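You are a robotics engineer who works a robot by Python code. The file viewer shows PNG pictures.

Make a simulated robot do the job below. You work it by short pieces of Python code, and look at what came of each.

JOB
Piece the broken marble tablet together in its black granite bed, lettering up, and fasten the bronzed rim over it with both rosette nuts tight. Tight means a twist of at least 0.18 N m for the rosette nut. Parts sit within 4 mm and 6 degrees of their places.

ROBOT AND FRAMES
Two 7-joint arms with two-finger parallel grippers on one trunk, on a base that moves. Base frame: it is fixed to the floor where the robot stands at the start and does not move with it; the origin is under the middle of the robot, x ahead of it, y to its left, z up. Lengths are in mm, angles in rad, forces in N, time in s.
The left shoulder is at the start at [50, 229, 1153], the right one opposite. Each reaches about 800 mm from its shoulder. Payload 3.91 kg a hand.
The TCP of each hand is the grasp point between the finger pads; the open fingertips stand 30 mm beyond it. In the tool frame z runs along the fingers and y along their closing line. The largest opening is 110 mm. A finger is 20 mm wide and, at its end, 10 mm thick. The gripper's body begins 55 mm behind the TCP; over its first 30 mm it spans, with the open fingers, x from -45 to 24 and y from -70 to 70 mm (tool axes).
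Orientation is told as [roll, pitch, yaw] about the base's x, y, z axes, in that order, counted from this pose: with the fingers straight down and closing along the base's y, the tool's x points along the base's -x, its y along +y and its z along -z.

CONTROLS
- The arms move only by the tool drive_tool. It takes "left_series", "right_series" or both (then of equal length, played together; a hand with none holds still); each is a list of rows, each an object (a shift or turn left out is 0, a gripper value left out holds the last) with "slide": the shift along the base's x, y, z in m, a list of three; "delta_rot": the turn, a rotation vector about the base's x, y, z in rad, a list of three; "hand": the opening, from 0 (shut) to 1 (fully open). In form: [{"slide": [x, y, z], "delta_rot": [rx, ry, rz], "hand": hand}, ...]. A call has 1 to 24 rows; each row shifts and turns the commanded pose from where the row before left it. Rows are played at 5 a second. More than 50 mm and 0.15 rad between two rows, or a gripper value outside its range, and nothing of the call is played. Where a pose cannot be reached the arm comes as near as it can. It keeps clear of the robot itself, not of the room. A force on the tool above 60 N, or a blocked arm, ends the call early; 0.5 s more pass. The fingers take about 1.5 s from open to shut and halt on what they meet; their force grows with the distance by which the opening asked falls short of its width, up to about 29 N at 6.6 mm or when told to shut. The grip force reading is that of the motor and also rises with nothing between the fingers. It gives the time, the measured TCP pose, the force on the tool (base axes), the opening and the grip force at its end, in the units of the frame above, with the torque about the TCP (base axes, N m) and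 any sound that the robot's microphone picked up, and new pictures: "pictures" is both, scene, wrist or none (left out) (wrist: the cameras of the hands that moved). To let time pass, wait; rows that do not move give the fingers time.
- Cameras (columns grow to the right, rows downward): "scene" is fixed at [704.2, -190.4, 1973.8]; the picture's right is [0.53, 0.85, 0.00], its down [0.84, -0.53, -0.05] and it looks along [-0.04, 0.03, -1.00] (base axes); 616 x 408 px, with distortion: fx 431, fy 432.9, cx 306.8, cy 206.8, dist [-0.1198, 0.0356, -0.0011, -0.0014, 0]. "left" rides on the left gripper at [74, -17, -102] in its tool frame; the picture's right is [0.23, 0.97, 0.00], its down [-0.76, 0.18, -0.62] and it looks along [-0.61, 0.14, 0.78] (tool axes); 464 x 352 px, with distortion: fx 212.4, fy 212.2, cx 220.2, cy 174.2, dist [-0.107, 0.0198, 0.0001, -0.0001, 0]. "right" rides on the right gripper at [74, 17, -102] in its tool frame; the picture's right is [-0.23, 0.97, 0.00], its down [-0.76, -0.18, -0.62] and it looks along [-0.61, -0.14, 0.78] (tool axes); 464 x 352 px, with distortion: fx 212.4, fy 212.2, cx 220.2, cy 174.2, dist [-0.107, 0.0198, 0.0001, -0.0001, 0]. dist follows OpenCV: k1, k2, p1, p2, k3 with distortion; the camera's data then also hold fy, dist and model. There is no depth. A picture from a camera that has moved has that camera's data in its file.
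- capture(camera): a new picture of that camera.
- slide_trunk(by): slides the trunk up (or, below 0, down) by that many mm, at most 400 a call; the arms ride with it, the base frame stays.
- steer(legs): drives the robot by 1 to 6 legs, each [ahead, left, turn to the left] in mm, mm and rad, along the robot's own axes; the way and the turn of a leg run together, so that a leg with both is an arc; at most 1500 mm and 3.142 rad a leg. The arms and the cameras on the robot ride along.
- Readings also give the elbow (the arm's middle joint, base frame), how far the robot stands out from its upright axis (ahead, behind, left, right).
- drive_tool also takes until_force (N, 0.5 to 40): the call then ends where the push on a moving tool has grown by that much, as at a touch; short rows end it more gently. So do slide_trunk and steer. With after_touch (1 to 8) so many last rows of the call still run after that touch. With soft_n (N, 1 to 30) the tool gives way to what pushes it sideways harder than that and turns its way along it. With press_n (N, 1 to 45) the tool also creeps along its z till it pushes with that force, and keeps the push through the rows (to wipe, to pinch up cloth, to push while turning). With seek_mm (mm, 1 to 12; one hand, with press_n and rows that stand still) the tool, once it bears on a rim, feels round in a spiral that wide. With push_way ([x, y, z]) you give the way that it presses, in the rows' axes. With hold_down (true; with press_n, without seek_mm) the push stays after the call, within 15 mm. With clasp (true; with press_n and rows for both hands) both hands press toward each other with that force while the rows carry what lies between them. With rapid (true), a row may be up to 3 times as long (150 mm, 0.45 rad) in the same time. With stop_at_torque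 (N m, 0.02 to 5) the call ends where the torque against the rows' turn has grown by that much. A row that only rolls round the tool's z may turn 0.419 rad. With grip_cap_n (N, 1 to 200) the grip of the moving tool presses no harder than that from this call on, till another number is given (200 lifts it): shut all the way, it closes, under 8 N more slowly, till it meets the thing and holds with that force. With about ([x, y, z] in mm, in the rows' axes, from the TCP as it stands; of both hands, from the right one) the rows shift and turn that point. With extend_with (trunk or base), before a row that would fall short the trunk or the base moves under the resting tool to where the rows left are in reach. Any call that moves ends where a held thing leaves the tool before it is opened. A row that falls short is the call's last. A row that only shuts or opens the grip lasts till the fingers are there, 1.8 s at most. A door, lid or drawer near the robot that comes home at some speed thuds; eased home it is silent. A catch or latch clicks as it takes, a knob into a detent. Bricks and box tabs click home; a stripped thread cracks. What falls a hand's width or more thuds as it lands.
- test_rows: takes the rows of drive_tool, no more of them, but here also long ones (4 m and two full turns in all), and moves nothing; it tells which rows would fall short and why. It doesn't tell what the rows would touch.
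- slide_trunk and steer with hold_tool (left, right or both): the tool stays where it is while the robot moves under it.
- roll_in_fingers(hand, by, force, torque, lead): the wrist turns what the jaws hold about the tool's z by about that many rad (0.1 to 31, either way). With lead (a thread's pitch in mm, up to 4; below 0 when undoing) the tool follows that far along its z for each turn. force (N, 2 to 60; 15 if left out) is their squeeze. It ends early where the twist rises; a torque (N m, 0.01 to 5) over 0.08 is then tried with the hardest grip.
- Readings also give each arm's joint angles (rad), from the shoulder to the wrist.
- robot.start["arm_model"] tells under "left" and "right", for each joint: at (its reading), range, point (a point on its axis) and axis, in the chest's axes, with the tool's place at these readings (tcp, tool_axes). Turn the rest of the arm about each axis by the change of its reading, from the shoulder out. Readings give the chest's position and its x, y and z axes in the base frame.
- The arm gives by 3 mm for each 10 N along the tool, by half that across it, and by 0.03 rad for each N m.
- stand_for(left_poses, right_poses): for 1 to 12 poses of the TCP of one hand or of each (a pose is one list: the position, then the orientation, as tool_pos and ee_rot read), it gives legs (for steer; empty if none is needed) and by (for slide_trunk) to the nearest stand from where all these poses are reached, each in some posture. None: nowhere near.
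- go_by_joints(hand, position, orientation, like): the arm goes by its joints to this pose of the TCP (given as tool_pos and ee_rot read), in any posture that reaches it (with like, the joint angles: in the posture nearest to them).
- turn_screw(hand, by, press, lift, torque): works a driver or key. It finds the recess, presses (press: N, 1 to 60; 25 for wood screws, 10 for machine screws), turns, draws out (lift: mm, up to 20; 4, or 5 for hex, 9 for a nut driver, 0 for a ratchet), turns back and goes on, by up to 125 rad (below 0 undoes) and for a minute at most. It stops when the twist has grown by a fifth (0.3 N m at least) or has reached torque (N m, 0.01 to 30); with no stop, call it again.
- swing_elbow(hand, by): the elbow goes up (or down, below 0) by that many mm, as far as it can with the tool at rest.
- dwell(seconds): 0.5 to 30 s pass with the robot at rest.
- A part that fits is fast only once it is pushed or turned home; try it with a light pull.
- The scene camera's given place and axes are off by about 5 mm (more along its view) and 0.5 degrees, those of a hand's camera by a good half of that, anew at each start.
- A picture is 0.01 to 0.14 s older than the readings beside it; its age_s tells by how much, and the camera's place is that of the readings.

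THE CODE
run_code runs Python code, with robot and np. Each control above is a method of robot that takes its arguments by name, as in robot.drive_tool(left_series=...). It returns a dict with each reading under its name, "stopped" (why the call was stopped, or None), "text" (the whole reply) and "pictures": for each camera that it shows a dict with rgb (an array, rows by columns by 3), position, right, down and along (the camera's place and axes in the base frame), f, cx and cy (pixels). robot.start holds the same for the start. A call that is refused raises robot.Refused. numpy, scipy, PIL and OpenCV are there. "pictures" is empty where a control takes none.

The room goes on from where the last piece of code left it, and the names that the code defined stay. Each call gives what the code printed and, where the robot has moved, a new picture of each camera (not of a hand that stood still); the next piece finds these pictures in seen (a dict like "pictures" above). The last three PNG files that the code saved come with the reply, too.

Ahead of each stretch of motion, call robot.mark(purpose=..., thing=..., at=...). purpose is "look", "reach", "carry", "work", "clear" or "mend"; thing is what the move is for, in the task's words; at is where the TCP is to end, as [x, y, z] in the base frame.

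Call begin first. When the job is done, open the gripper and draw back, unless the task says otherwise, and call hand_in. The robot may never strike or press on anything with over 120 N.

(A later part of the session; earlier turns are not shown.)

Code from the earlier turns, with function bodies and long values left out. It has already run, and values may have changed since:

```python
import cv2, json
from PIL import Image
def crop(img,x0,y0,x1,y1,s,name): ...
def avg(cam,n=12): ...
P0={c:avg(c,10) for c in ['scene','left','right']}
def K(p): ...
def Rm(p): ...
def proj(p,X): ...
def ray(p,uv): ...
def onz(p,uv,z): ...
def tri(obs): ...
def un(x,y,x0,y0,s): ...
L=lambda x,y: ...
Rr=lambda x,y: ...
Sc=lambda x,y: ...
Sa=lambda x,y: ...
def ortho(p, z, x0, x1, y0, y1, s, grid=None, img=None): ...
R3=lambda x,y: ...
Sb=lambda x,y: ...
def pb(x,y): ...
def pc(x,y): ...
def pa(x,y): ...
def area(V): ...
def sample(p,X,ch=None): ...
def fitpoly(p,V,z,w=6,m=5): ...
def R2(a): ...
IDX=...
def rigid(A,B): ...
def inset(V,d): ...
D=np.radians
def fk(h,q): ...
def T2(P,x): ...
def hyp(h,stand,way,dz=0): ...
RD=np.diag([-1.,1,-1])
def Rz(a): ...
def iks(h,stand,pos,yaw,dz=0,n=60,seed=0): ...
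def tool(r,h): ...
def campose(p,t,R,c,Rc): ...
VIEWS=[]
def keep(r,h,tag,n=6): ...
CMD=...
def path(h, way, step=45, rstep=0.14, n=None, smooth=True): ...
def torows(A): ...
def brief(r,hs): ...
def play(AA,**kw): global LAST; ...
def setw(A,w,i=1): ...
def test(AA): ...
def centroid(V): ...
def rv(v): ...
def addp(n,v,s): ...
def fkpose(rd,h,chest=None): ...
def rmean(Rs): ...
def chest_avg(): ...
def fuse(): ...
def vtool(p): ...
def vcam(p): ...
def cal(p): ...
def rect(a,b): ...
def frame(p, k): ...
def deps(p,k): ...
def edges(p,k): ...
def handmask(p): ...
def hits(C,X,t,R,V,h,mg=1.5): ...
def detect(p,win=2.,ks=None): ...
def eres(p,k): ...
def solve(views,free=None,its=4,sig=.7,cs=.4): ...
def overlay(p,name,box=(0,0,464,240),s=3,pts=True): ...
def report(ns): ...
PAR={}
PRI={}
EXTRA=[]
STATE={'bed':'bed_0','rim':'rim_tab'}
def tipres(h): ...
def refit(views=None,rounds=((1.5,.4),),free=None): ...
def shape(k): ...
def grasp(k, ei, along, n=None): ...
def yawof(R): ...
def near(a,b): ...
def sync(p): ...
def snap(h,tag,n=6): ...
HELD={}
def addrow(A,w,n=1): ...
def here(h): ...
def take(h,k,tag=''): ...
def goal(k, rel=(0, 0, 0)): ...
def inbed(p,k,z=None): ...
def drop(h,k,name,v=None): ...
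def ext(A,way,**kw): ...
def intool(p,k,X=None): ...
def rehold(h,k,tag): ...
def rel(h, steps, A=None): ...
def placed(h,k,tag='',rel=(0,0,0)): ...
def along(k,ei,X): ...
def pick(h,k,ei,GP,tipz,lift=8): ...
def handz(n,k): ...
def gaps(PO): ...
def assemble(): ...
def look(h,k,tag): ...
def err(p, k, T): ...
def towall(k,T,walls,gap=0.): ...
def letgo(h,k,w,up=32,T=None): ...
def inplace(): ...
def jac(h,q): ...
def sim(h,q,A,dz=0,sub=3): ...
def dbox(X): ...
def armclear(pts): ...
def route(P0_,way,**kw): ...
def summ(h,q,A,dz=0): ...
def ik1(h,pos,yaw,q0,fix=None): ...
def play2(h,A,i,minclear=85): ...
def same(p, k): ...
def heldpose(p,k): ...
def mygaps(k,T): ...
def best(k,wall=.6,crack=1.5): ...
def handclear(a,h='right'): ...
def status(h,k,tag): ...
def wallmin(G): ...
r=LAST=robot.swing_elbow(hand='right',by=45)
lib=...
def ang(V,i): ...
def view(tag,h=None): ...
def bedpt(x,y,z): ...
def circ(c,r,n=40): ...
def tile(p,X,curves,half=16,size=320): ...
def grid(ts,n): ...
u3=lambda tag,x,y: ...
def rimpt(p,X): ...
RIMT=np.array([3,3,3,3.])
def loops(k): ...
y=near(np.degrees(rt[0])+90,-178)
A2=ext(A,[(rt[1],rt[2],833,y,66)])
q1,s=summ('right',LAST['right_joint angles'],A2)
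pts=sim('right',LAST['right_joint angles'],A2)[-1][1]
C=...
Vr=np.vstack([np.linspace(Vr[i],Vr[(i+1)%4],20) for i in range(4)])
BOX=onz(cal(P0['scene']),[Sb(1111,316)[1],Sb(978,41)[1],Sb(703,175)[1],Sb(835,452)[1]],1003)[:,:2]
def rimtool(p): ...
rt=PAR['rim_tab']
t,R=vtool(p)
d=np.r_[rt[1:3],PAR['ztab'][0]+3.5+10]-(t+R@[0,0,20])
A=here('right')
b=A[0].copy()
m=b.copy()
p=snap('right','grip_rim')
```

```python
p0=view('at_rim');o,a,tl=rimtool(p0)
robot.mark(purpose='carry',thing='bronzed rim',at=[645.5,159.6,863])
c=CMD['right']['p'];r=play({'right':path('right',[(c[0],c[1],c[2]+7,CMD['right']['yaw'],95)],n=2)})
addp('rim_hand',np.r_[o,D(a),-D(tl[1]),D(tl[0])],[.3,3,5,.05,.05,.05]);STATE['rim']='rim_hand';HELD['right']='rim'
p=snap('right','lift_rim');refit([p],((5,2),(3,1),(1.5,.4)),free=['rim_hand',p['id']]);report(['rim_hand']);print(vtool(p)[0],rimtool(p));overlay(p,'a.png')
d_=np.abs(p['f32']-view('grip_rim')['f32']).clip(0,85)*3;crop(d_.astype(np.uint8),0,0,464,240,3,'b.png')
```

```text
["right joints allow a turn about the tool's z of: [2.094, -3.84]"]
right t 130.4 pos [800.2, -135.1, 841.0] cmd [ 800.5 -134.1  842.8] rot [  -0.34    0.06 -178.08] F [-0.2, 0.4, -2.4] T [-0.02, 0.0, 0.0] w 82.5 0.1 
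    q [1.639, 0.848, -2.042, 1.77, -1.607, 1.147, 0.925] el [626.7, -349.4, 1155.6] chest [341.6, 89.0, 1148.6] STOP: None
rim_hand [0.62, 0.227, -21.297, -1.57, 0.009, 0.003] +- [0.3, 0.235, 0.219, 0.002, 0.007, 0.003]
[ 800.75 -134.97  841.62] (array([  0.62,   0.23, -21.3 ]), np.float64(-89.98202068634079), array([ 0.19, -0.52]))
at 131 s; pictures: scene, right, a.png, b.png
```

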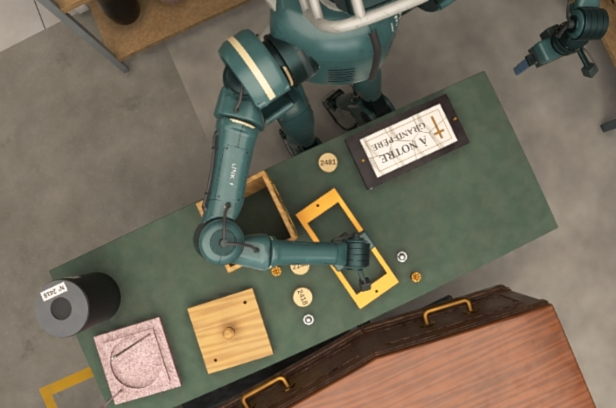

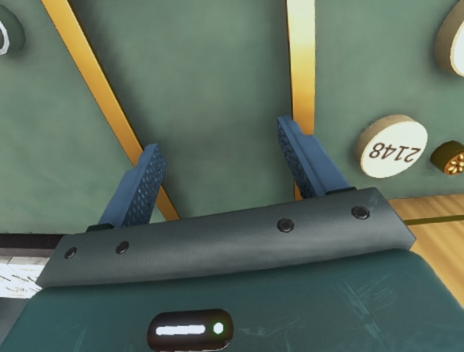

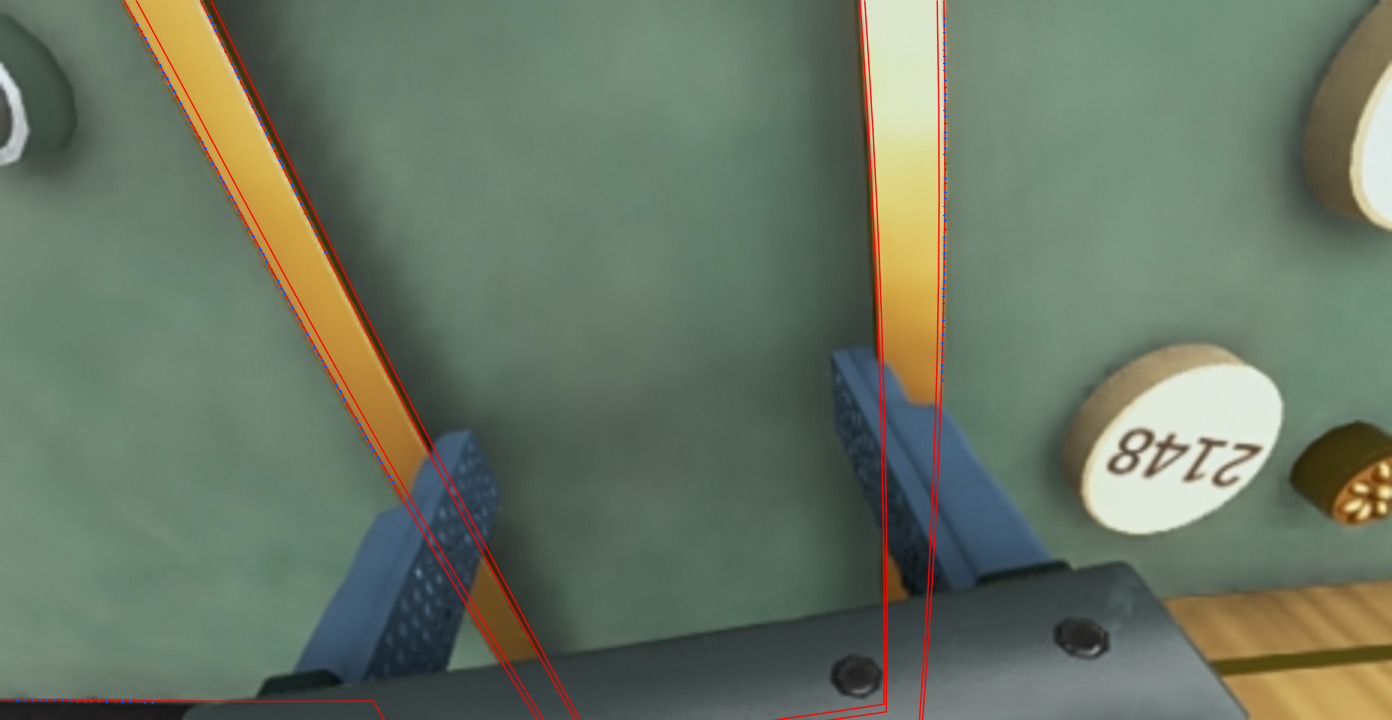

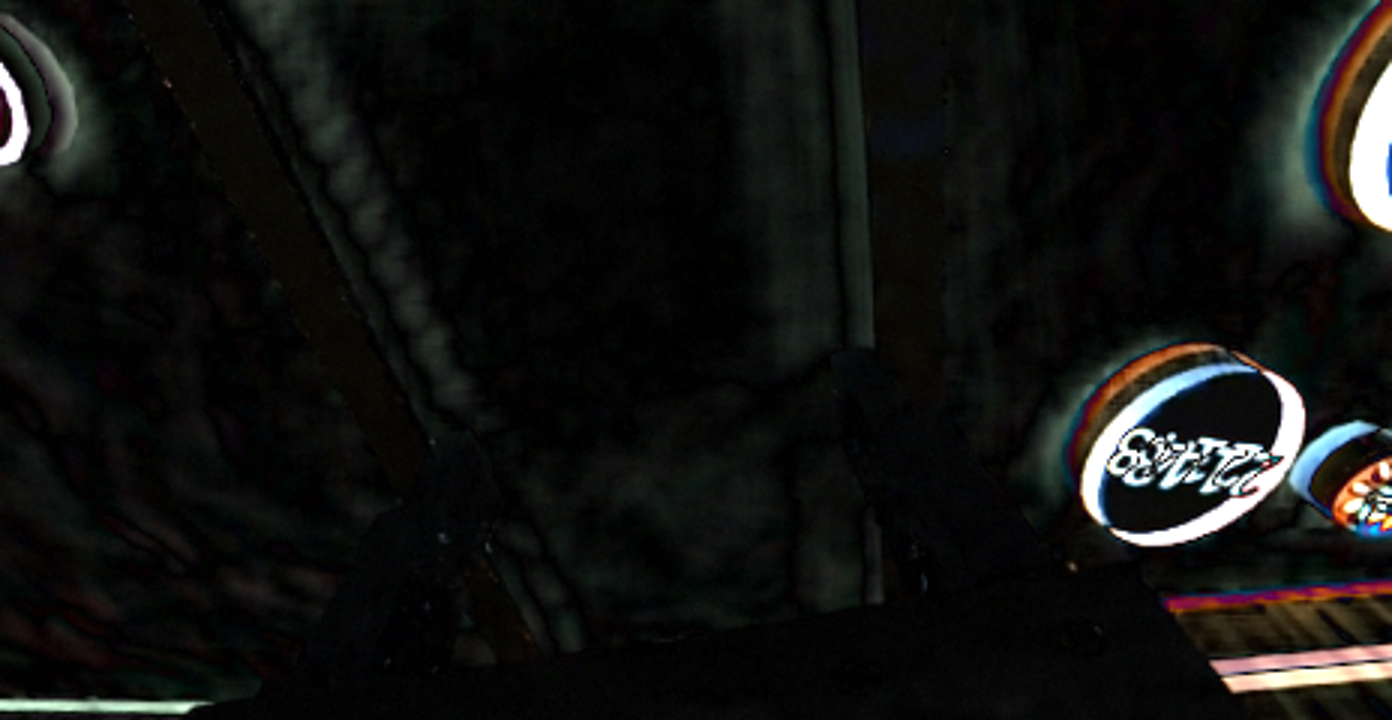

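```python
b=PAR['bed_0'];c=CMD['right']['p'];y=CMD['right']['yaw'];yg=np.degrees(b[0])-90
C=path('right',[(c[0],c[1]+6,896,y,95),(770,0,898,y+18,95),(b[1]+2,b[2]-3,896,yg-.7,95),(b[1],b[2],885,yg,95)],step=20,rstep=.08);test({'right':C})
r=play({'right':C})
def rimstat(tag):
    p=snap('right',tag);refit([p],((3,1),(1.5,.4)));t,R=frame(p,'rim');tb,Rb=frame(p,'bed')
    Hh=(np.array([[0,138,-13.7],[0,-138,-13.7]])@R.T+t-tb)@Rb;Hh=Hh[np.argsort(-Hh[:,1])];E=Hh-[[0,138,0],[0,-138,0]]
    print('tool',vtool(p)[0],'holes(left,right) off',E,'resid',np.percentile(np.abs(eres(p,'rim')),[50,85]))
    overlay(p,'a.png')
    pl=snap('left',tag);pl['obs']={};pl['state']={}
    return p,pl,E
p,pl,E=rimstat('over_rim')
def leftview(p,pl,name='b.png'):
    v=view('tablet');q=dict(v,rgb=pl['rgb']);t,R=frame(p,'rim');a_,b_,c_,d_=PAR['rim_s']
    W=lambda X:np.array(X,float)@R.T+t
    def loop(a,b,z): V=np.c_[rect(a,b),np.full(4,z)];return W(np.vstack([np.linspace(V[i],V[(i+1)%4],25) for i in range(4)]))
    Image.fromarray(tile(q,bedpt(0,125,20),[loop(a_,b_,0),loop(a_,b_,-13.7),loop(c_,d_,0),W(circ([0,138,0],4)),W(circ([0,-138,0],4)),circ(bedpt(0,138,23),2),circ(bedpt(0,138,0),3)],70,980)).save(name)
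refit([view('tablet')],((3,1),(1.5,.4)));leftview(p,pl)
```

```text
right 23 every row is in reach
["right joints allow a turn about the tool's z of: [2.618, -3.316]"]
right t 137.6 pos [647.2, 158.7, 885.2] cmd [645.6 159.6 885. ] rot [ -0.11   0.06 -97.69] F [0.4, -0.6, -4.2] T [0.05, -0.03, -0.02] w 82.5 0.2 
    q [1.646, 0.047, -1.885, 1.871, -1.588, 1.251, 0.419] el [710.7, -121.2, 1169.8] chest [341.2, 87.8, 1150.3] STOP: None
tool [648.03 158.96 884.72] holes(left,right) off [[ 2.23 -0.94 28.89]
 [ 3.28 -0.94 28.18]] resid [0.15 0.71]
at 140 s; pictures: scene, right, a.png, b.png
```

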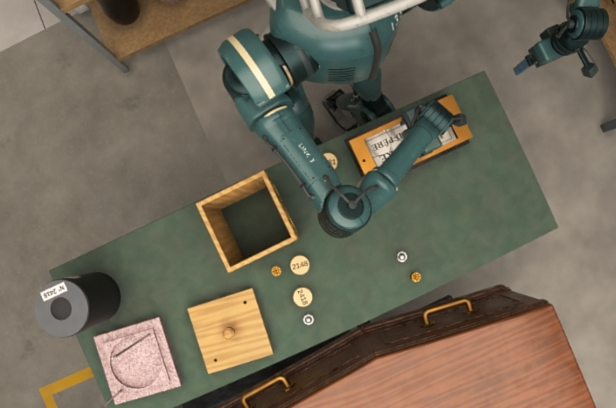

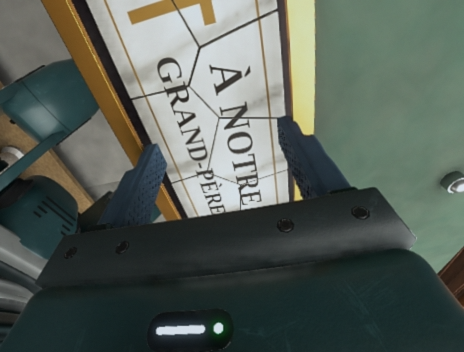

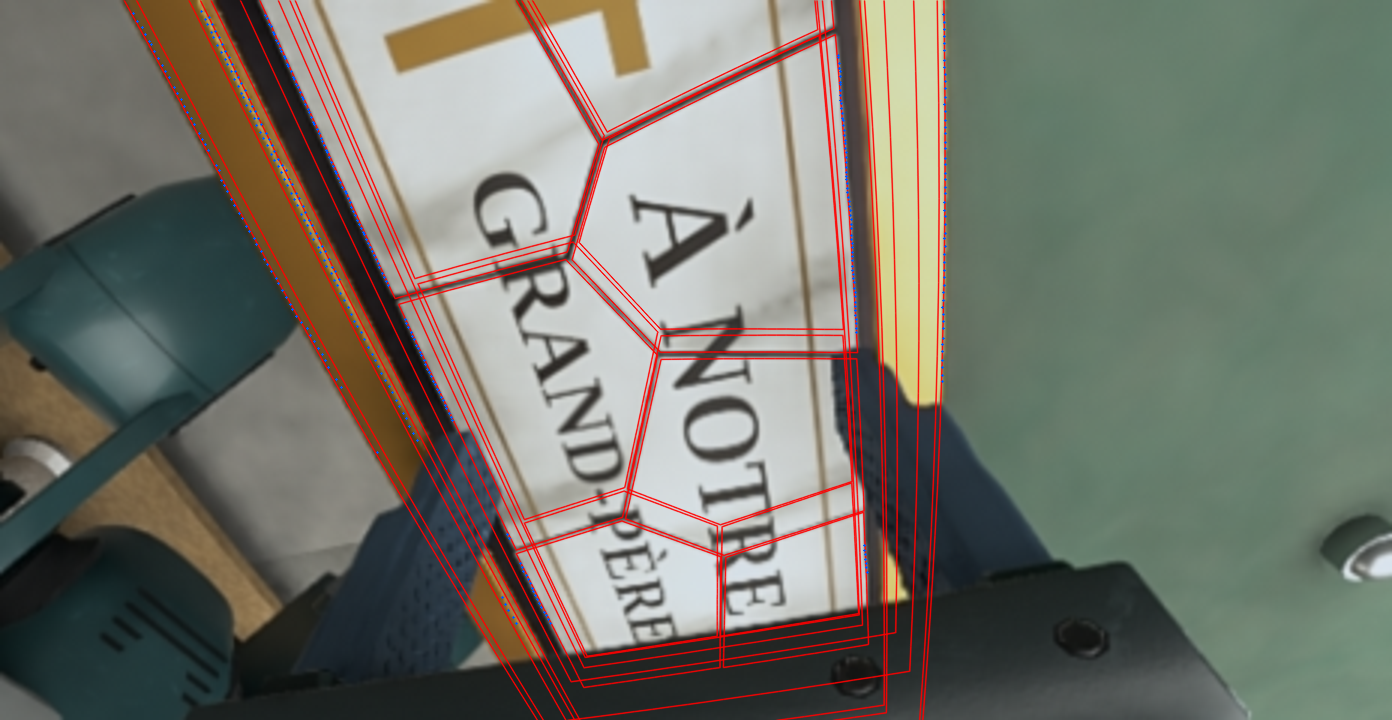

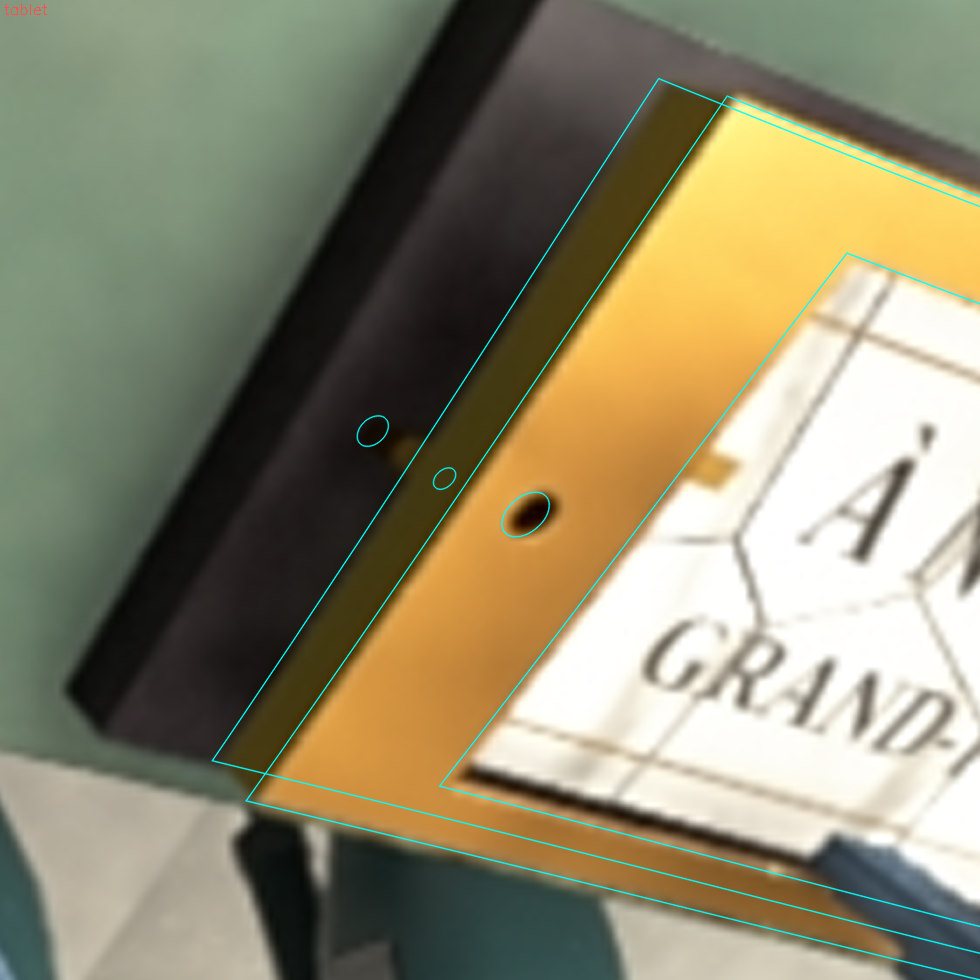

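```python
BOXK=BOX.copy();loopsK=loops
lib=lib.replace("t,R=vtool(p);return t+R@RD@v[:3]","t,R=vtool(p.get('holder',p));return t+R@RD@v[:3]")
lib=lib.replace("if k=='rim': return d+['zrim','rim_s']","if k=='rim': return d+['zrim','rim_s']+([p['holder']['id']] if 'holder' in p else [])")
lib=lib.replace("                        if k2=='bed' and k!='bed'","""                        if k2=='rim' and k!='rim' and '_tab' not in p['state'][k2]:
                            for Vq,hq in RIMP: ok&=~hits(C,X,*frame(p,k2),Vq,hq,2.5)
                        if k2=='bed' and k!='bed'""")
lib=lib.replace("if k2!=k and k2 in IDX:","if k2!=k and k2 in IDX and not(k=='rim' and '_tab' not in p['state'][k]):")
exec(lib);BOX=BOXK;loops=loopsK
RIMP=[(rect(6.3,152.4)+[s*56.8,0],4) for s in(-1,1)]+[(rect(63,18.3)+[0,s*134],14) for s in(-1,1)]
CR=[]
for k in IDX:
    ix=IDX[k]
    for i in range(len(ix)):
        j=(i+1)%len(ix)
        for k2 in IDX:
            if k2>k and ix[i] in IDX[k2] and ix[j] in IDX[k2]: CR.append((k,[i,j],k2,[IDX[k2].index(ix[i]),IDX[k2].index(ix[j])]))
def crackseg(p):
    W={}
    for k in IDX: t,R=frame(p,k);V=shape(k);W[k]=np.c_[V,np.zeros(len(V))]@R.T+t
    return np.array([(W[k][a]+W[k2][b])/2 for k,a,k2,b in CR])
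def addcracks(p,win=2.5):
    q=cal(p);m=handmask(p);O=[]
    if 'xmask' in p: m=m|p['xmask']
    for j,(a,b) in enumerate(crackseg(p)):
        Ln=np.linalg.norm(b-a);X=a+np.arange(4,Ln-4,1.3)[:,None]*(b-a)/Ln;uv=proj(q,X);tg=proj(q,X+.01*(b-a))-uv;tg/=np.linalg.norm(tg,axis=1)[:,None];n2=np.c_[tg[:,1],-tg[:,0]]
        ok=(uv[:,0]>6)&(uv[:,0]<457)&(uv[:,1]>6)&(uv[:,1]<345);ok&=m[np.clip(uv[:,1],0,351).astype(int),np.clip(uv[:,0],0,463).astype(int)]==0
        if '_tab' not in p['state']['rim']:
            for Vq,hq in RIMP: ok&=~hits(q['position'],X,*frame(p,'rim'),Vq,hq,3)
        if ok.sum()<3: continue
        ds=np.arange(-6,6.01,.25);U=(uv[ok][:,None]+ds[None,:,None]*n2[ok][:,None]).astype(np.float32);G=cv2.remap(p['f32'],U[...,0],U[...,1],cv2.INTER_CUBIC).mean(2)
        for u,n_,g in zip(uv[ok],n2[ok],G):
            kk=np.where(np.abs(ds)<=win,g,999).argmin();l,r_=g[kk-9],g[kk+9]
            if min(l,r_)-g[kk]<25 or abs(l-r_)>18: continue
            wg=np.clip((l+r_)/2-g[kk-8:kk+9]-.3*((l+r_)/2-g[kk]),0,None);O.append(np.r_[j,u+n_*(wg@ds[kk-8:kk+9])/wg.sum()])
    O=np.array(O);n=cv2.undistortPointsIter(O[:,1:3].reshape(-1,1,2).copy(),K(p),np.array(p['dist'],float),None,None,(3,50,1e-9)).reshape(-1,2);n=np.c_[n,np.ones(len(n))];J=O[:,0].astype(int)
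    def f():
        C,M=vcam(p);Sg=crackseg(p);l=np.cross((Sg[:,0]-C)@M.T,(Sg[:,1]-C)@M.T);l/=np.linalg.norm(l[:,:2],axis=1)[:,None];return (l[J]*n).sum(1)*p['f']
    p['crk']=f;EXTRA.append((f,[p['id'],'cam_'+p['h']]+[p['state'][k] for k in IDX],1/.7,.4));return len(J)
def attach(p,pl):
    pl['state']=dict(STATE);pl['holder']=p
    sv=avg('scene',6);sv.update(h='scene',tag=p['tag'],state={'rim':STATE['rim']},holder=p);VIEWS.append(sv);fuse()
    f=sv['f32'];sv['mask']=cv2.dilate(((f[...,2]>f[...,0]+8)).astype(np.uint8),np.ones((5,5),np.uint8))
    return sv
def holes(p):
    t,R=frame(p,'rim');tb,Rb=frame(p,'bed');Hh=(np.array([[0,138,-13.7],[0,-138,-13.7]])@R.T+t-tb)@Rb;Hh=Hh[np.argsort(-Hh[:,1])];return Hh-[[0,138,0],[0,-138,0]]
print(addcracks(view('after_RAND')),addcracks(p));sv=attach(p,pl);PRI['rim_hand'][1][0]=.5
refit([p,pl,sv],((3,1),(2,.6),(1.5,.4)));print(holes(p),vtool(p)[0]);report(['rim_hand',p['id'],pl['id'],'rim_s'])
print([np.percentile(np.abs(x),[50,85]) for x in (p['crk'](),eres(p,'rim'),eres(pl,'rim'),eres(sv,'rim'))])
overlay(p,'a.png');overlay(pl,'b.png',(320,20,464,190),6);overlay(sv,'c.png',(335,85,485,195),7)
```

```text
209 195
[[ 2.48 -1.9  29.18]
 [ 3.31 -1.89 27.51]] [648.03 158.53 884.75]
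rim_hand [1.185, 0.285, -21.368, -1.571, 0.007, 0.006] +- [0.276, 0.141, 0.228, 0.001, 0.003, 0.002]
v60 [0.348, -0.47, -0.025, -0.0, -0.0, 0.0] +- [0.101, 0.145, 0.127, 0.001, 0.001, 0.001]
v61 [-0.207, -0.197, -0.049, -0.0, 0.0, 0.0] +- [0.209, 0.228, 0.259, 0.001, 0.001, 0.001]
rim_s [62.996, 152.255, 50.75, 116.031] +- [0.086, 0.137, 0.065, 0.209]
[array([0.15, 0.26]), array([0.17, 0.75]), array([0.19, 1.54]), array([0.09, 0.19])]
at 142 s; pictures: a.png, b.png, c.png
```

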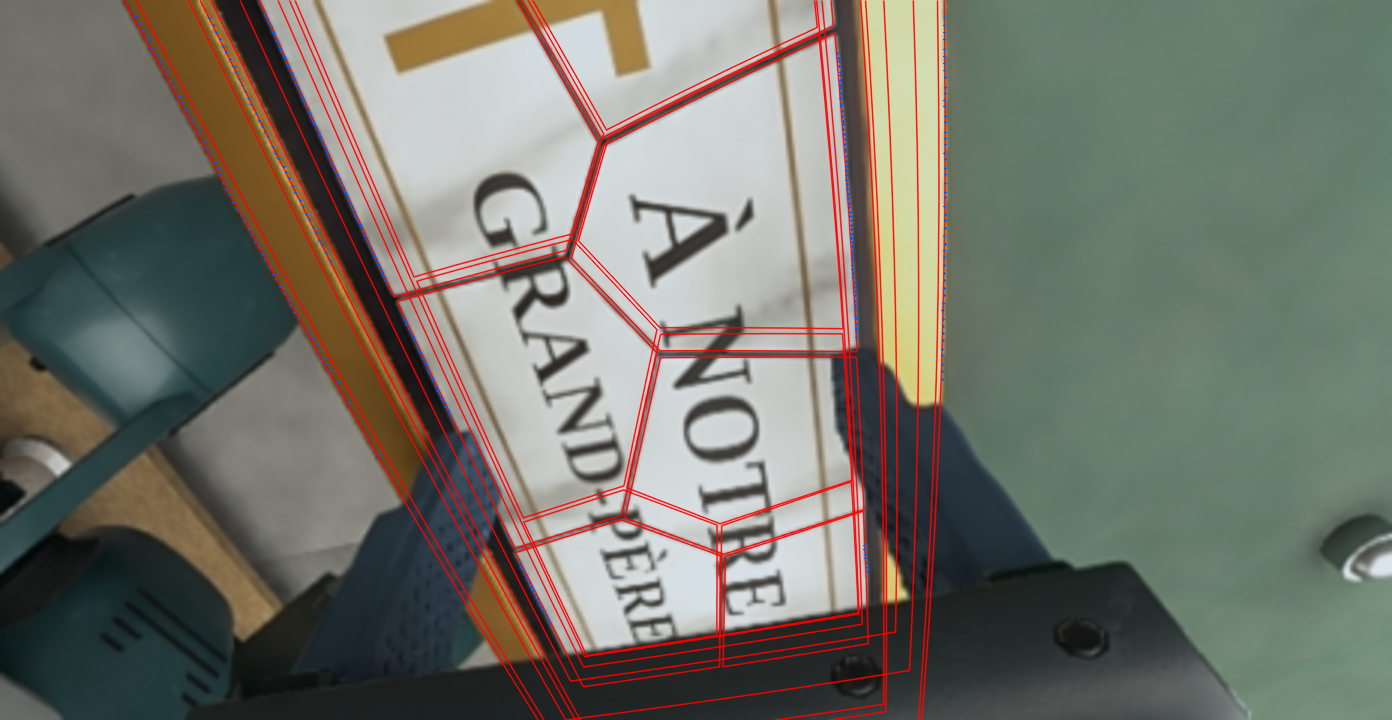

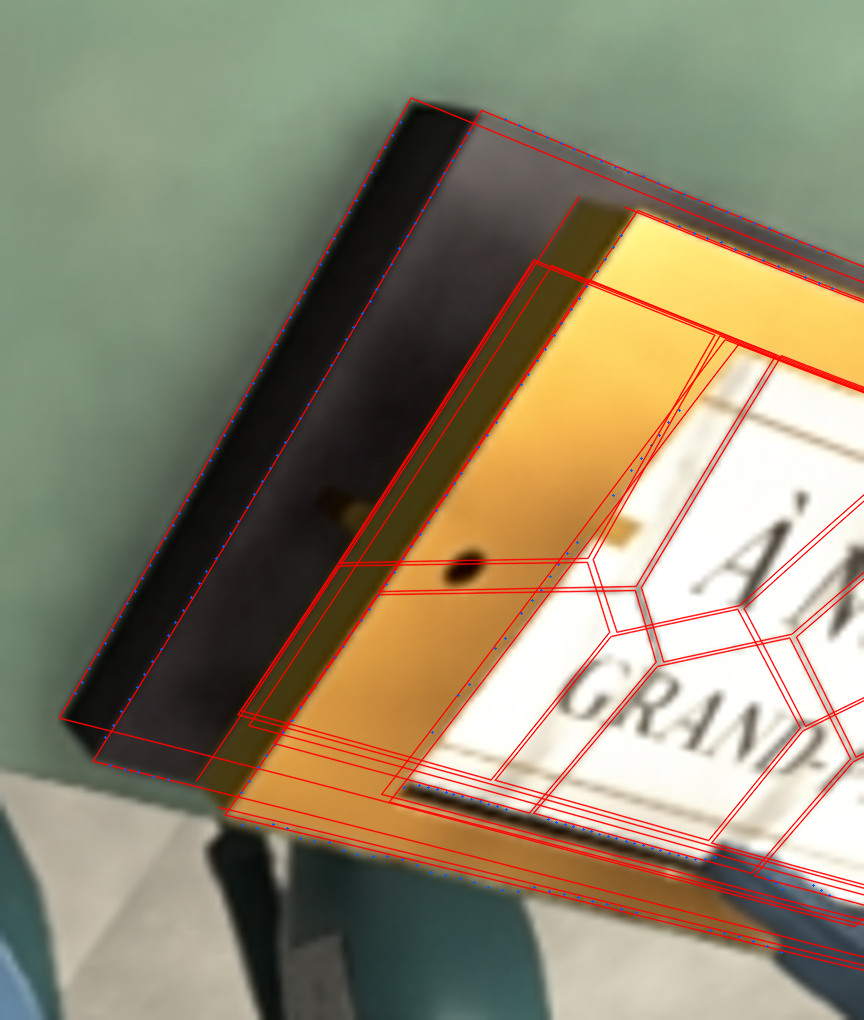

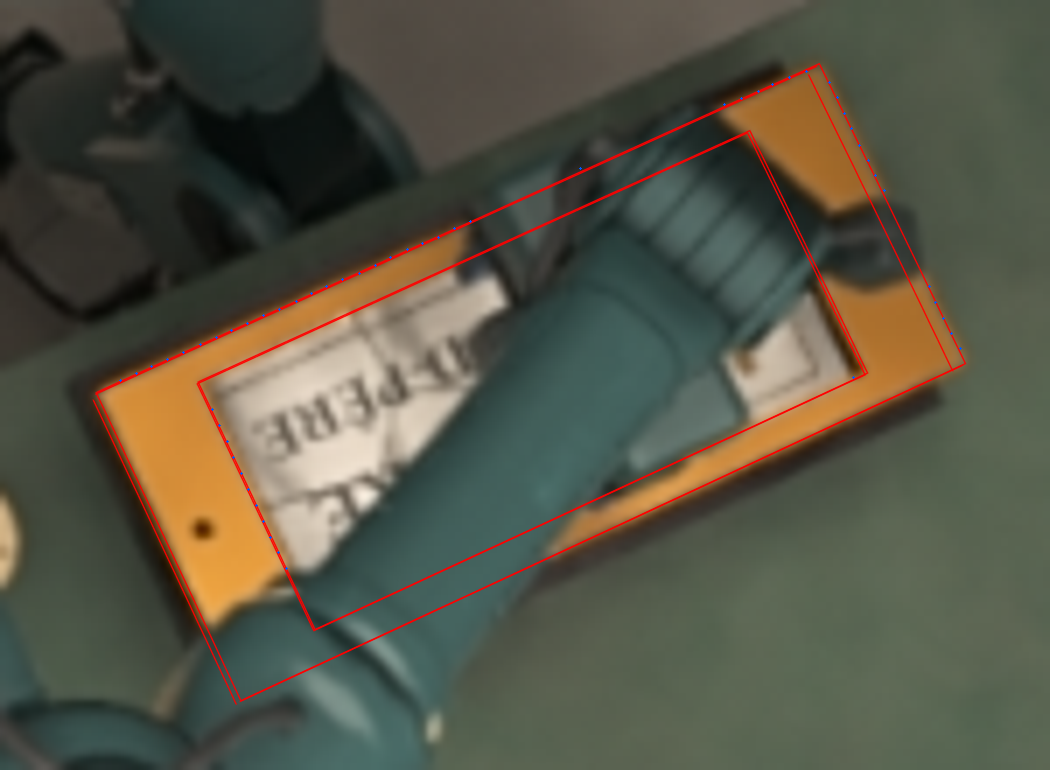

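```python
def rimstat(tag):
    p=snap('right',tag,4);refit([p],((3,1),));addcracks(p);pl=snap('left',tag,4);sv=attach(p,pl)
    refit([p,pl,sv],((2,.6),(1.5,.4)));E=holes(p);print(E,vtool(p)[0]);report(['rim_hand'])
    print([np.percentile(np.abs(x),[50,85]) for x in (p['crk'](),eres(p,'rim'),eres(pl,'rim'),eres(sv,'rim'))])
    overlay(p,'a.png');leftview(p,pl);return p,pl,E
r=play({'right':rel('right',[(-2.9,1.8,-2.5,-.17)])})
p,pl,E=rimstat('near_rim')
```

```text
["right joints allow a turn about the tool's z of: [2.618, -3.316]"]
right t 144.4 pos [644.6, 160.5, 882.6] cmd [642.9 161.8 882.5] rot [ -0.23   0.   -97.75] F [1.0, 0.1, -3.0] T [0.01, 0.01, 0.0] w 82.5 0.0 
    q [1.642, 0.038, -1.887, 1.871, -1.593, 1.25, 0.433] el [709.8, -115.9, 1166.3] chest [341.1, 88.0, 1150.3] STOP: None
[[-0.64 -0.19 27.08]
 [ 0.15 -0.19 25.97]] [645.1  160.69 882.81]
rim_hand [1.183, 0.296, -21.192, -1.57, 0.008, 0.004] +- [0.241, 0.118, 0.213, 0.001, 0.003, 0.002]
[array([0.12, 0.24]), array([0.14, 0.77]), array([0.15, 0.54]), array([0.07, 0.39])]
at 147 s; pictures: scene, right, a.png, b.png
```

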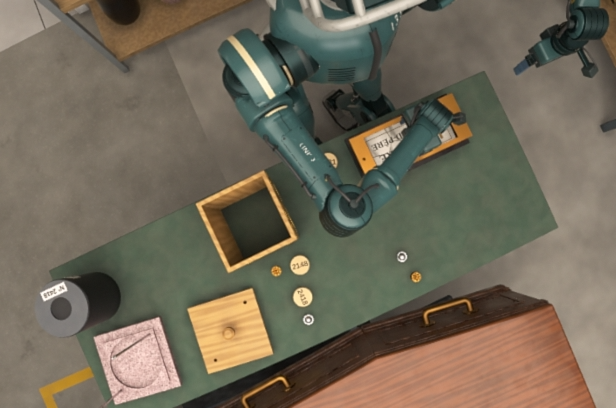

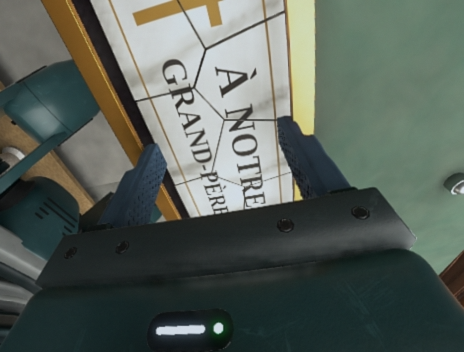

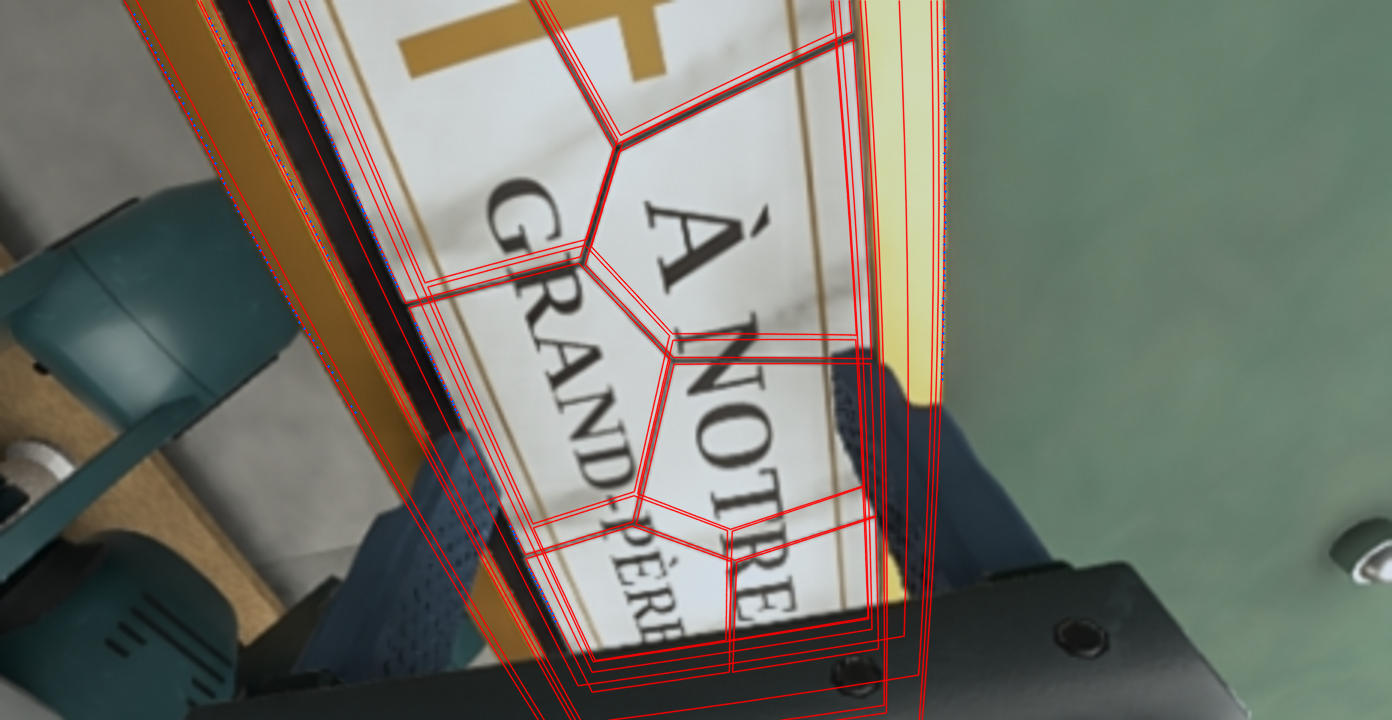

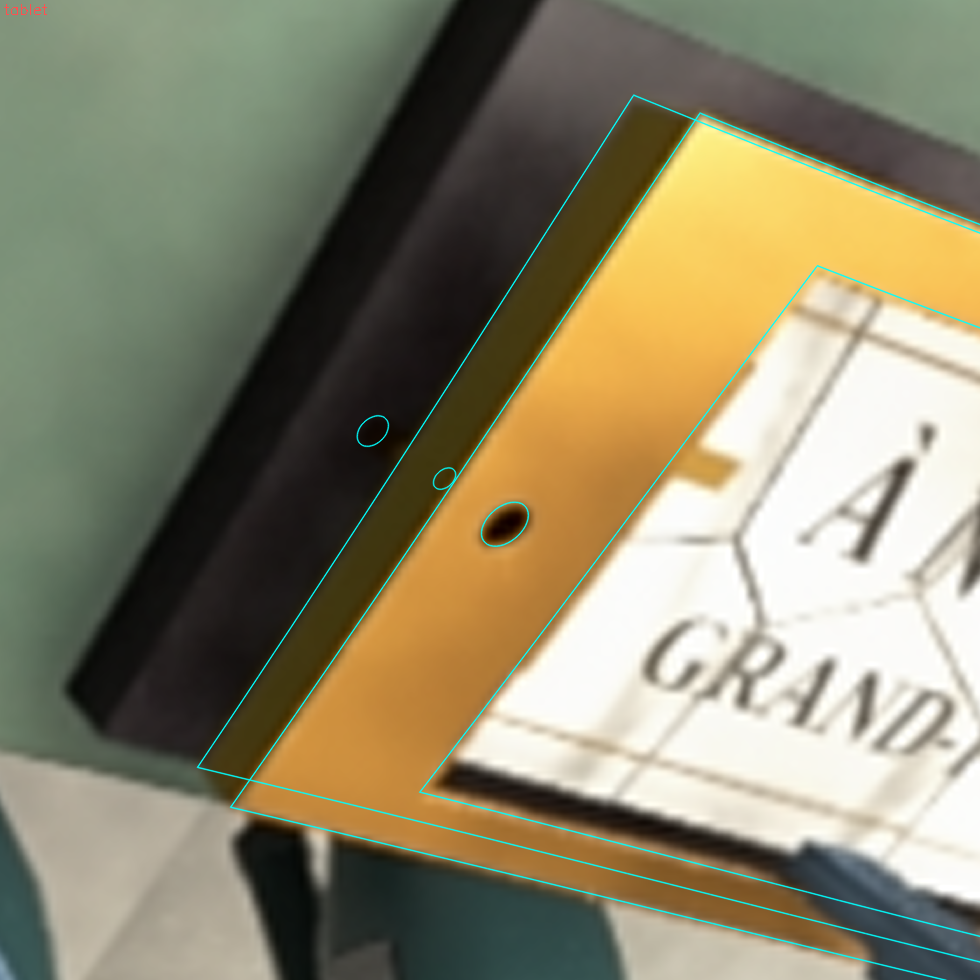

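```python
r=play({'right':rel('right',[(.2,.1,-2,-.15),(0,0,-4),(0,0,-4)])},until_force=3)
p,pl,E=rimstat('on_rim')
```

```text
["right joints allow a turn about the tool's z of: [2.618, -3.316]"]
right t 149.7 pos [644.4, 161.3, 875.3] cmd [643.1 161.9 872.5] rot [  0.    -0.92 -98.2 ] F [0.1, 2.0, 1.2] T [-0.43, 0.06, 0.01] w 82.5 0.1 
    q [1.63, 0.024, -1.902, 1.859, -1.602, 1.25, 0.443] el [711.8, -114.4, 1165.1] chest [341.0, 88.1, 1150.4] STOP: None
[[-0.67 -0.73 16.87]
 [-2.01 -0.71 20.11]] [643.94 160.72 874.72]
rim_hand [1.057, 0.252, -21.097, -1.57, 0.011, 0.003] +- [0.233, 0.115, 0.206, 0.001, 0.003, 0.002]
[array([0.1 , 0.21]), array([0.89, 1.43]), array([0.48, 1.6 ]), array([0.12, 0.4 ])]
at 152 s; pictures: scene, right, a.png, b.png
```

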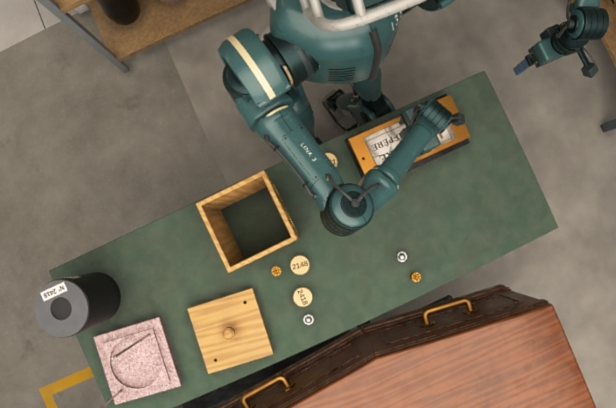

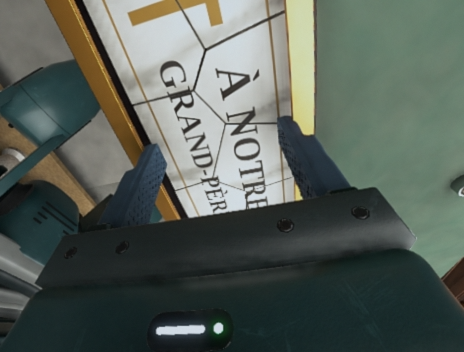

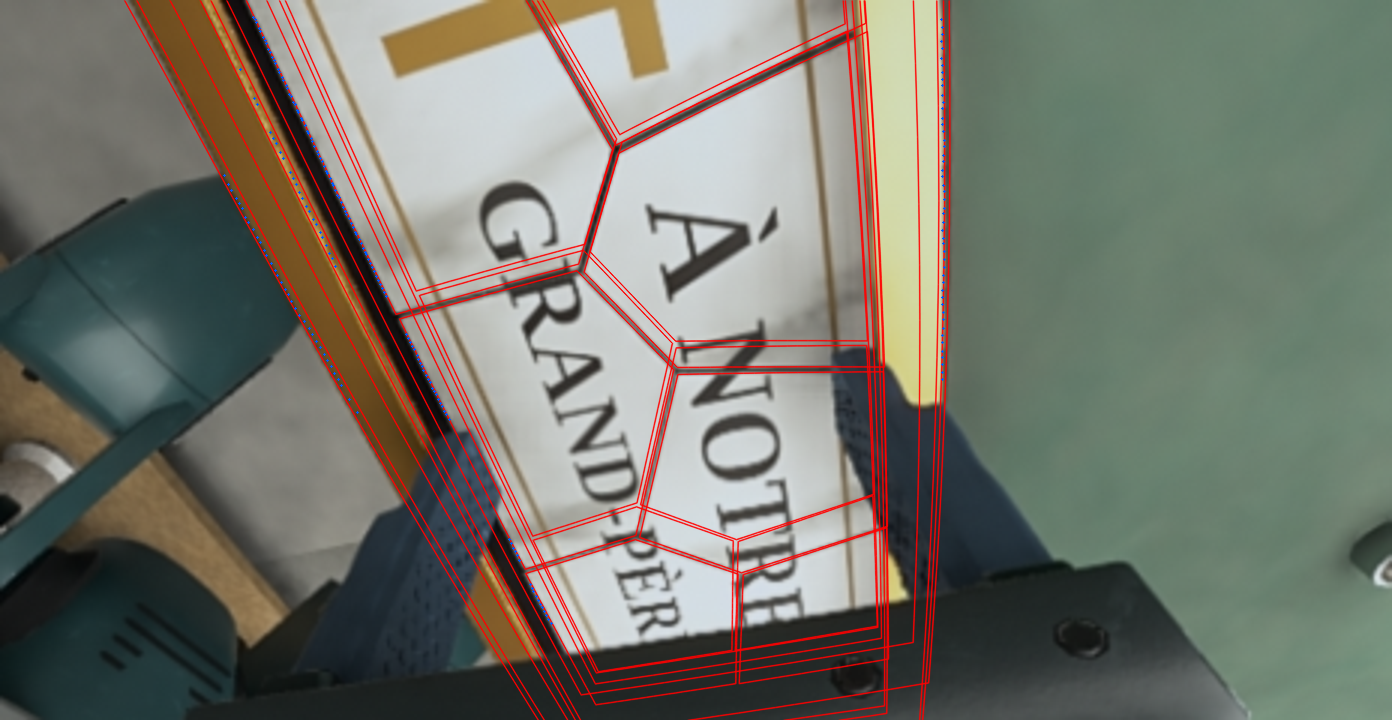

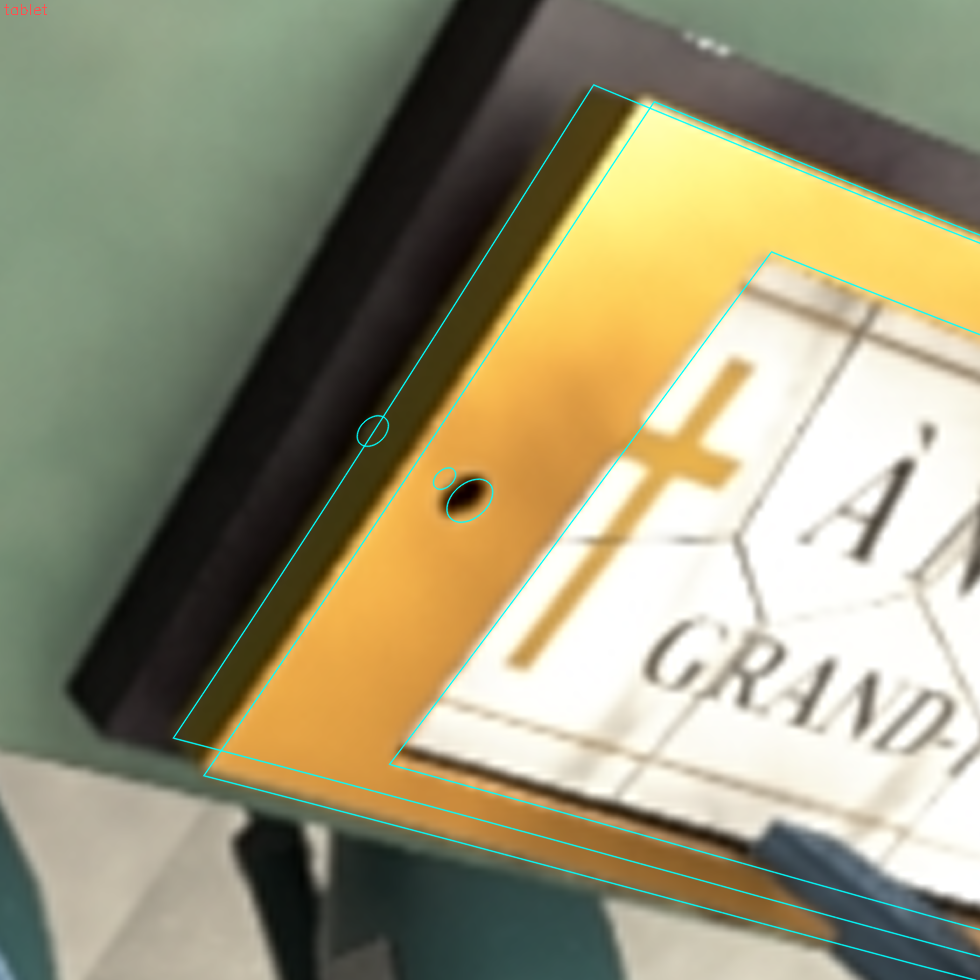

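```python
def newrim(tag,vs):
    n='rim_hand'+tag;addp(n,PAR[STATE['rim']],[.3,.15,.5,.002,.004,.05]);STATE['rim']=n
    for v in vs: v['state']['rim']=n
    return n
vs=VIEWS[-3:]
for v in vs: del v['state']['rim']
solve(VIEWS,its=2)
n=newrim('2',vs)
refit(vs,((3,1.5),(2,.6),(1.5,.4)));print(holes(p),vtool(p)[0]);report(['rim_hand',n]);print(holes(view('near_rim','right')))
print([np.percentile(np.abs(eres(v,'rim')),[50,85]) for v in vs]);leftview(p,pl)
```

```text
[[-0.61 -1.06 14.4 ]
 [-1.82 -0.93 22.88]] [644.   160.72 874.87]
rim_hand [1.164, 0.304, -21.111, -1.571, 0.008, 0.004] +- [0.225, 0.111, 0.202, 0.001, 0.003, 0.002]
rim_hand2 [1.095, 0.316, -21.103, -1.569, 0.011, -0.017] +- [0.215, 0.098, 0.246, 0.001, 0.003, 0.003]
[[-0.62 -0.14 27.14]
 [ 0.18 -0.13 26.08]]
[array([0.28, 0.55]), array([0.11, 0.52]), array([0.07, 0.2 ])]
at 152 s; pictures: b.png
```

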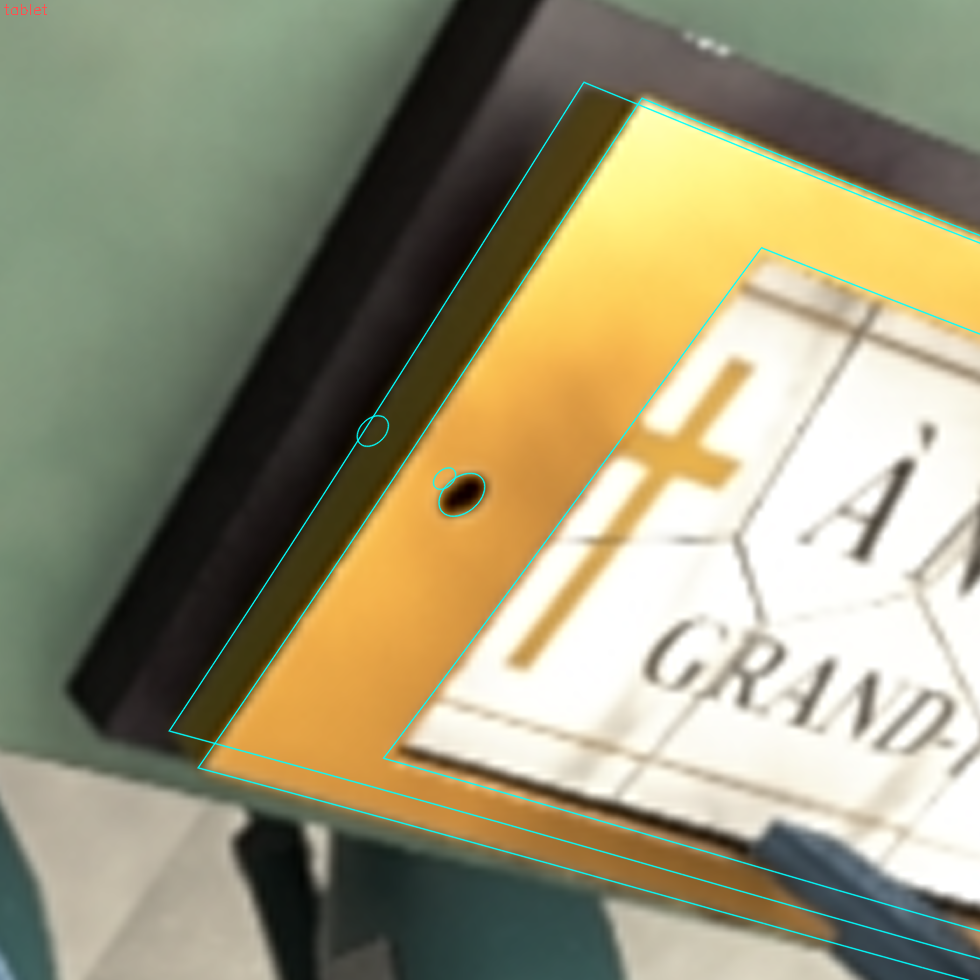

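```python
robot.mark(purpose='mend',thing='bronzed rim',at=[645.5,159.6,877])
r=play({'right':rel('right',[(.3,.1,3.5,.1),(.9,.2,0,.17)])})
n=newrim('3',[])
p,pl,E=rimstat('on_rim2');report([n])
```

```text
["right joints allow a turn about the tool's z of: [2.618, -3.316]"]
right t 152.7 pos [644.4, 159.8, 876.4] cmd [644.4 162.  876. ] rot [  0.11  -0.06 -97.75] F [1.0, 0.1, -3.6] T [-0.01, 0.0, -0.12] w 82.5 0.1 
    q [1.632, 0.033, -1.899, 1.868, -1.609, 1.243, 0.44] el [709.3, -118.5, 1164.0] chest [341.2, 87.8, 1150.3] STOP: None
[[-0.68 -0.55 16.64]
 [-0.12 -0.46 23.54]] [644.74 160.53 876.37]
rim_hand [1.17, 0.333, -21.035, -1.571, 0.007, 0.004] +- [0.215, 0.106, 0.194, 0.001, 0.003, 0.002]
[array([0.11, 0.22]), array([0.23, 0.56]), array([0.12, 0.99]), array([0.12, 0.28])]
rim_hand3 [0.898, 0.288, -21.102, -1.569, 0.013, -0.024] +- [0.213, 0.096, 0.241, 0.001, 0.003, 0.003]
at 155 s; pictures: scene, a.png, b.png
```

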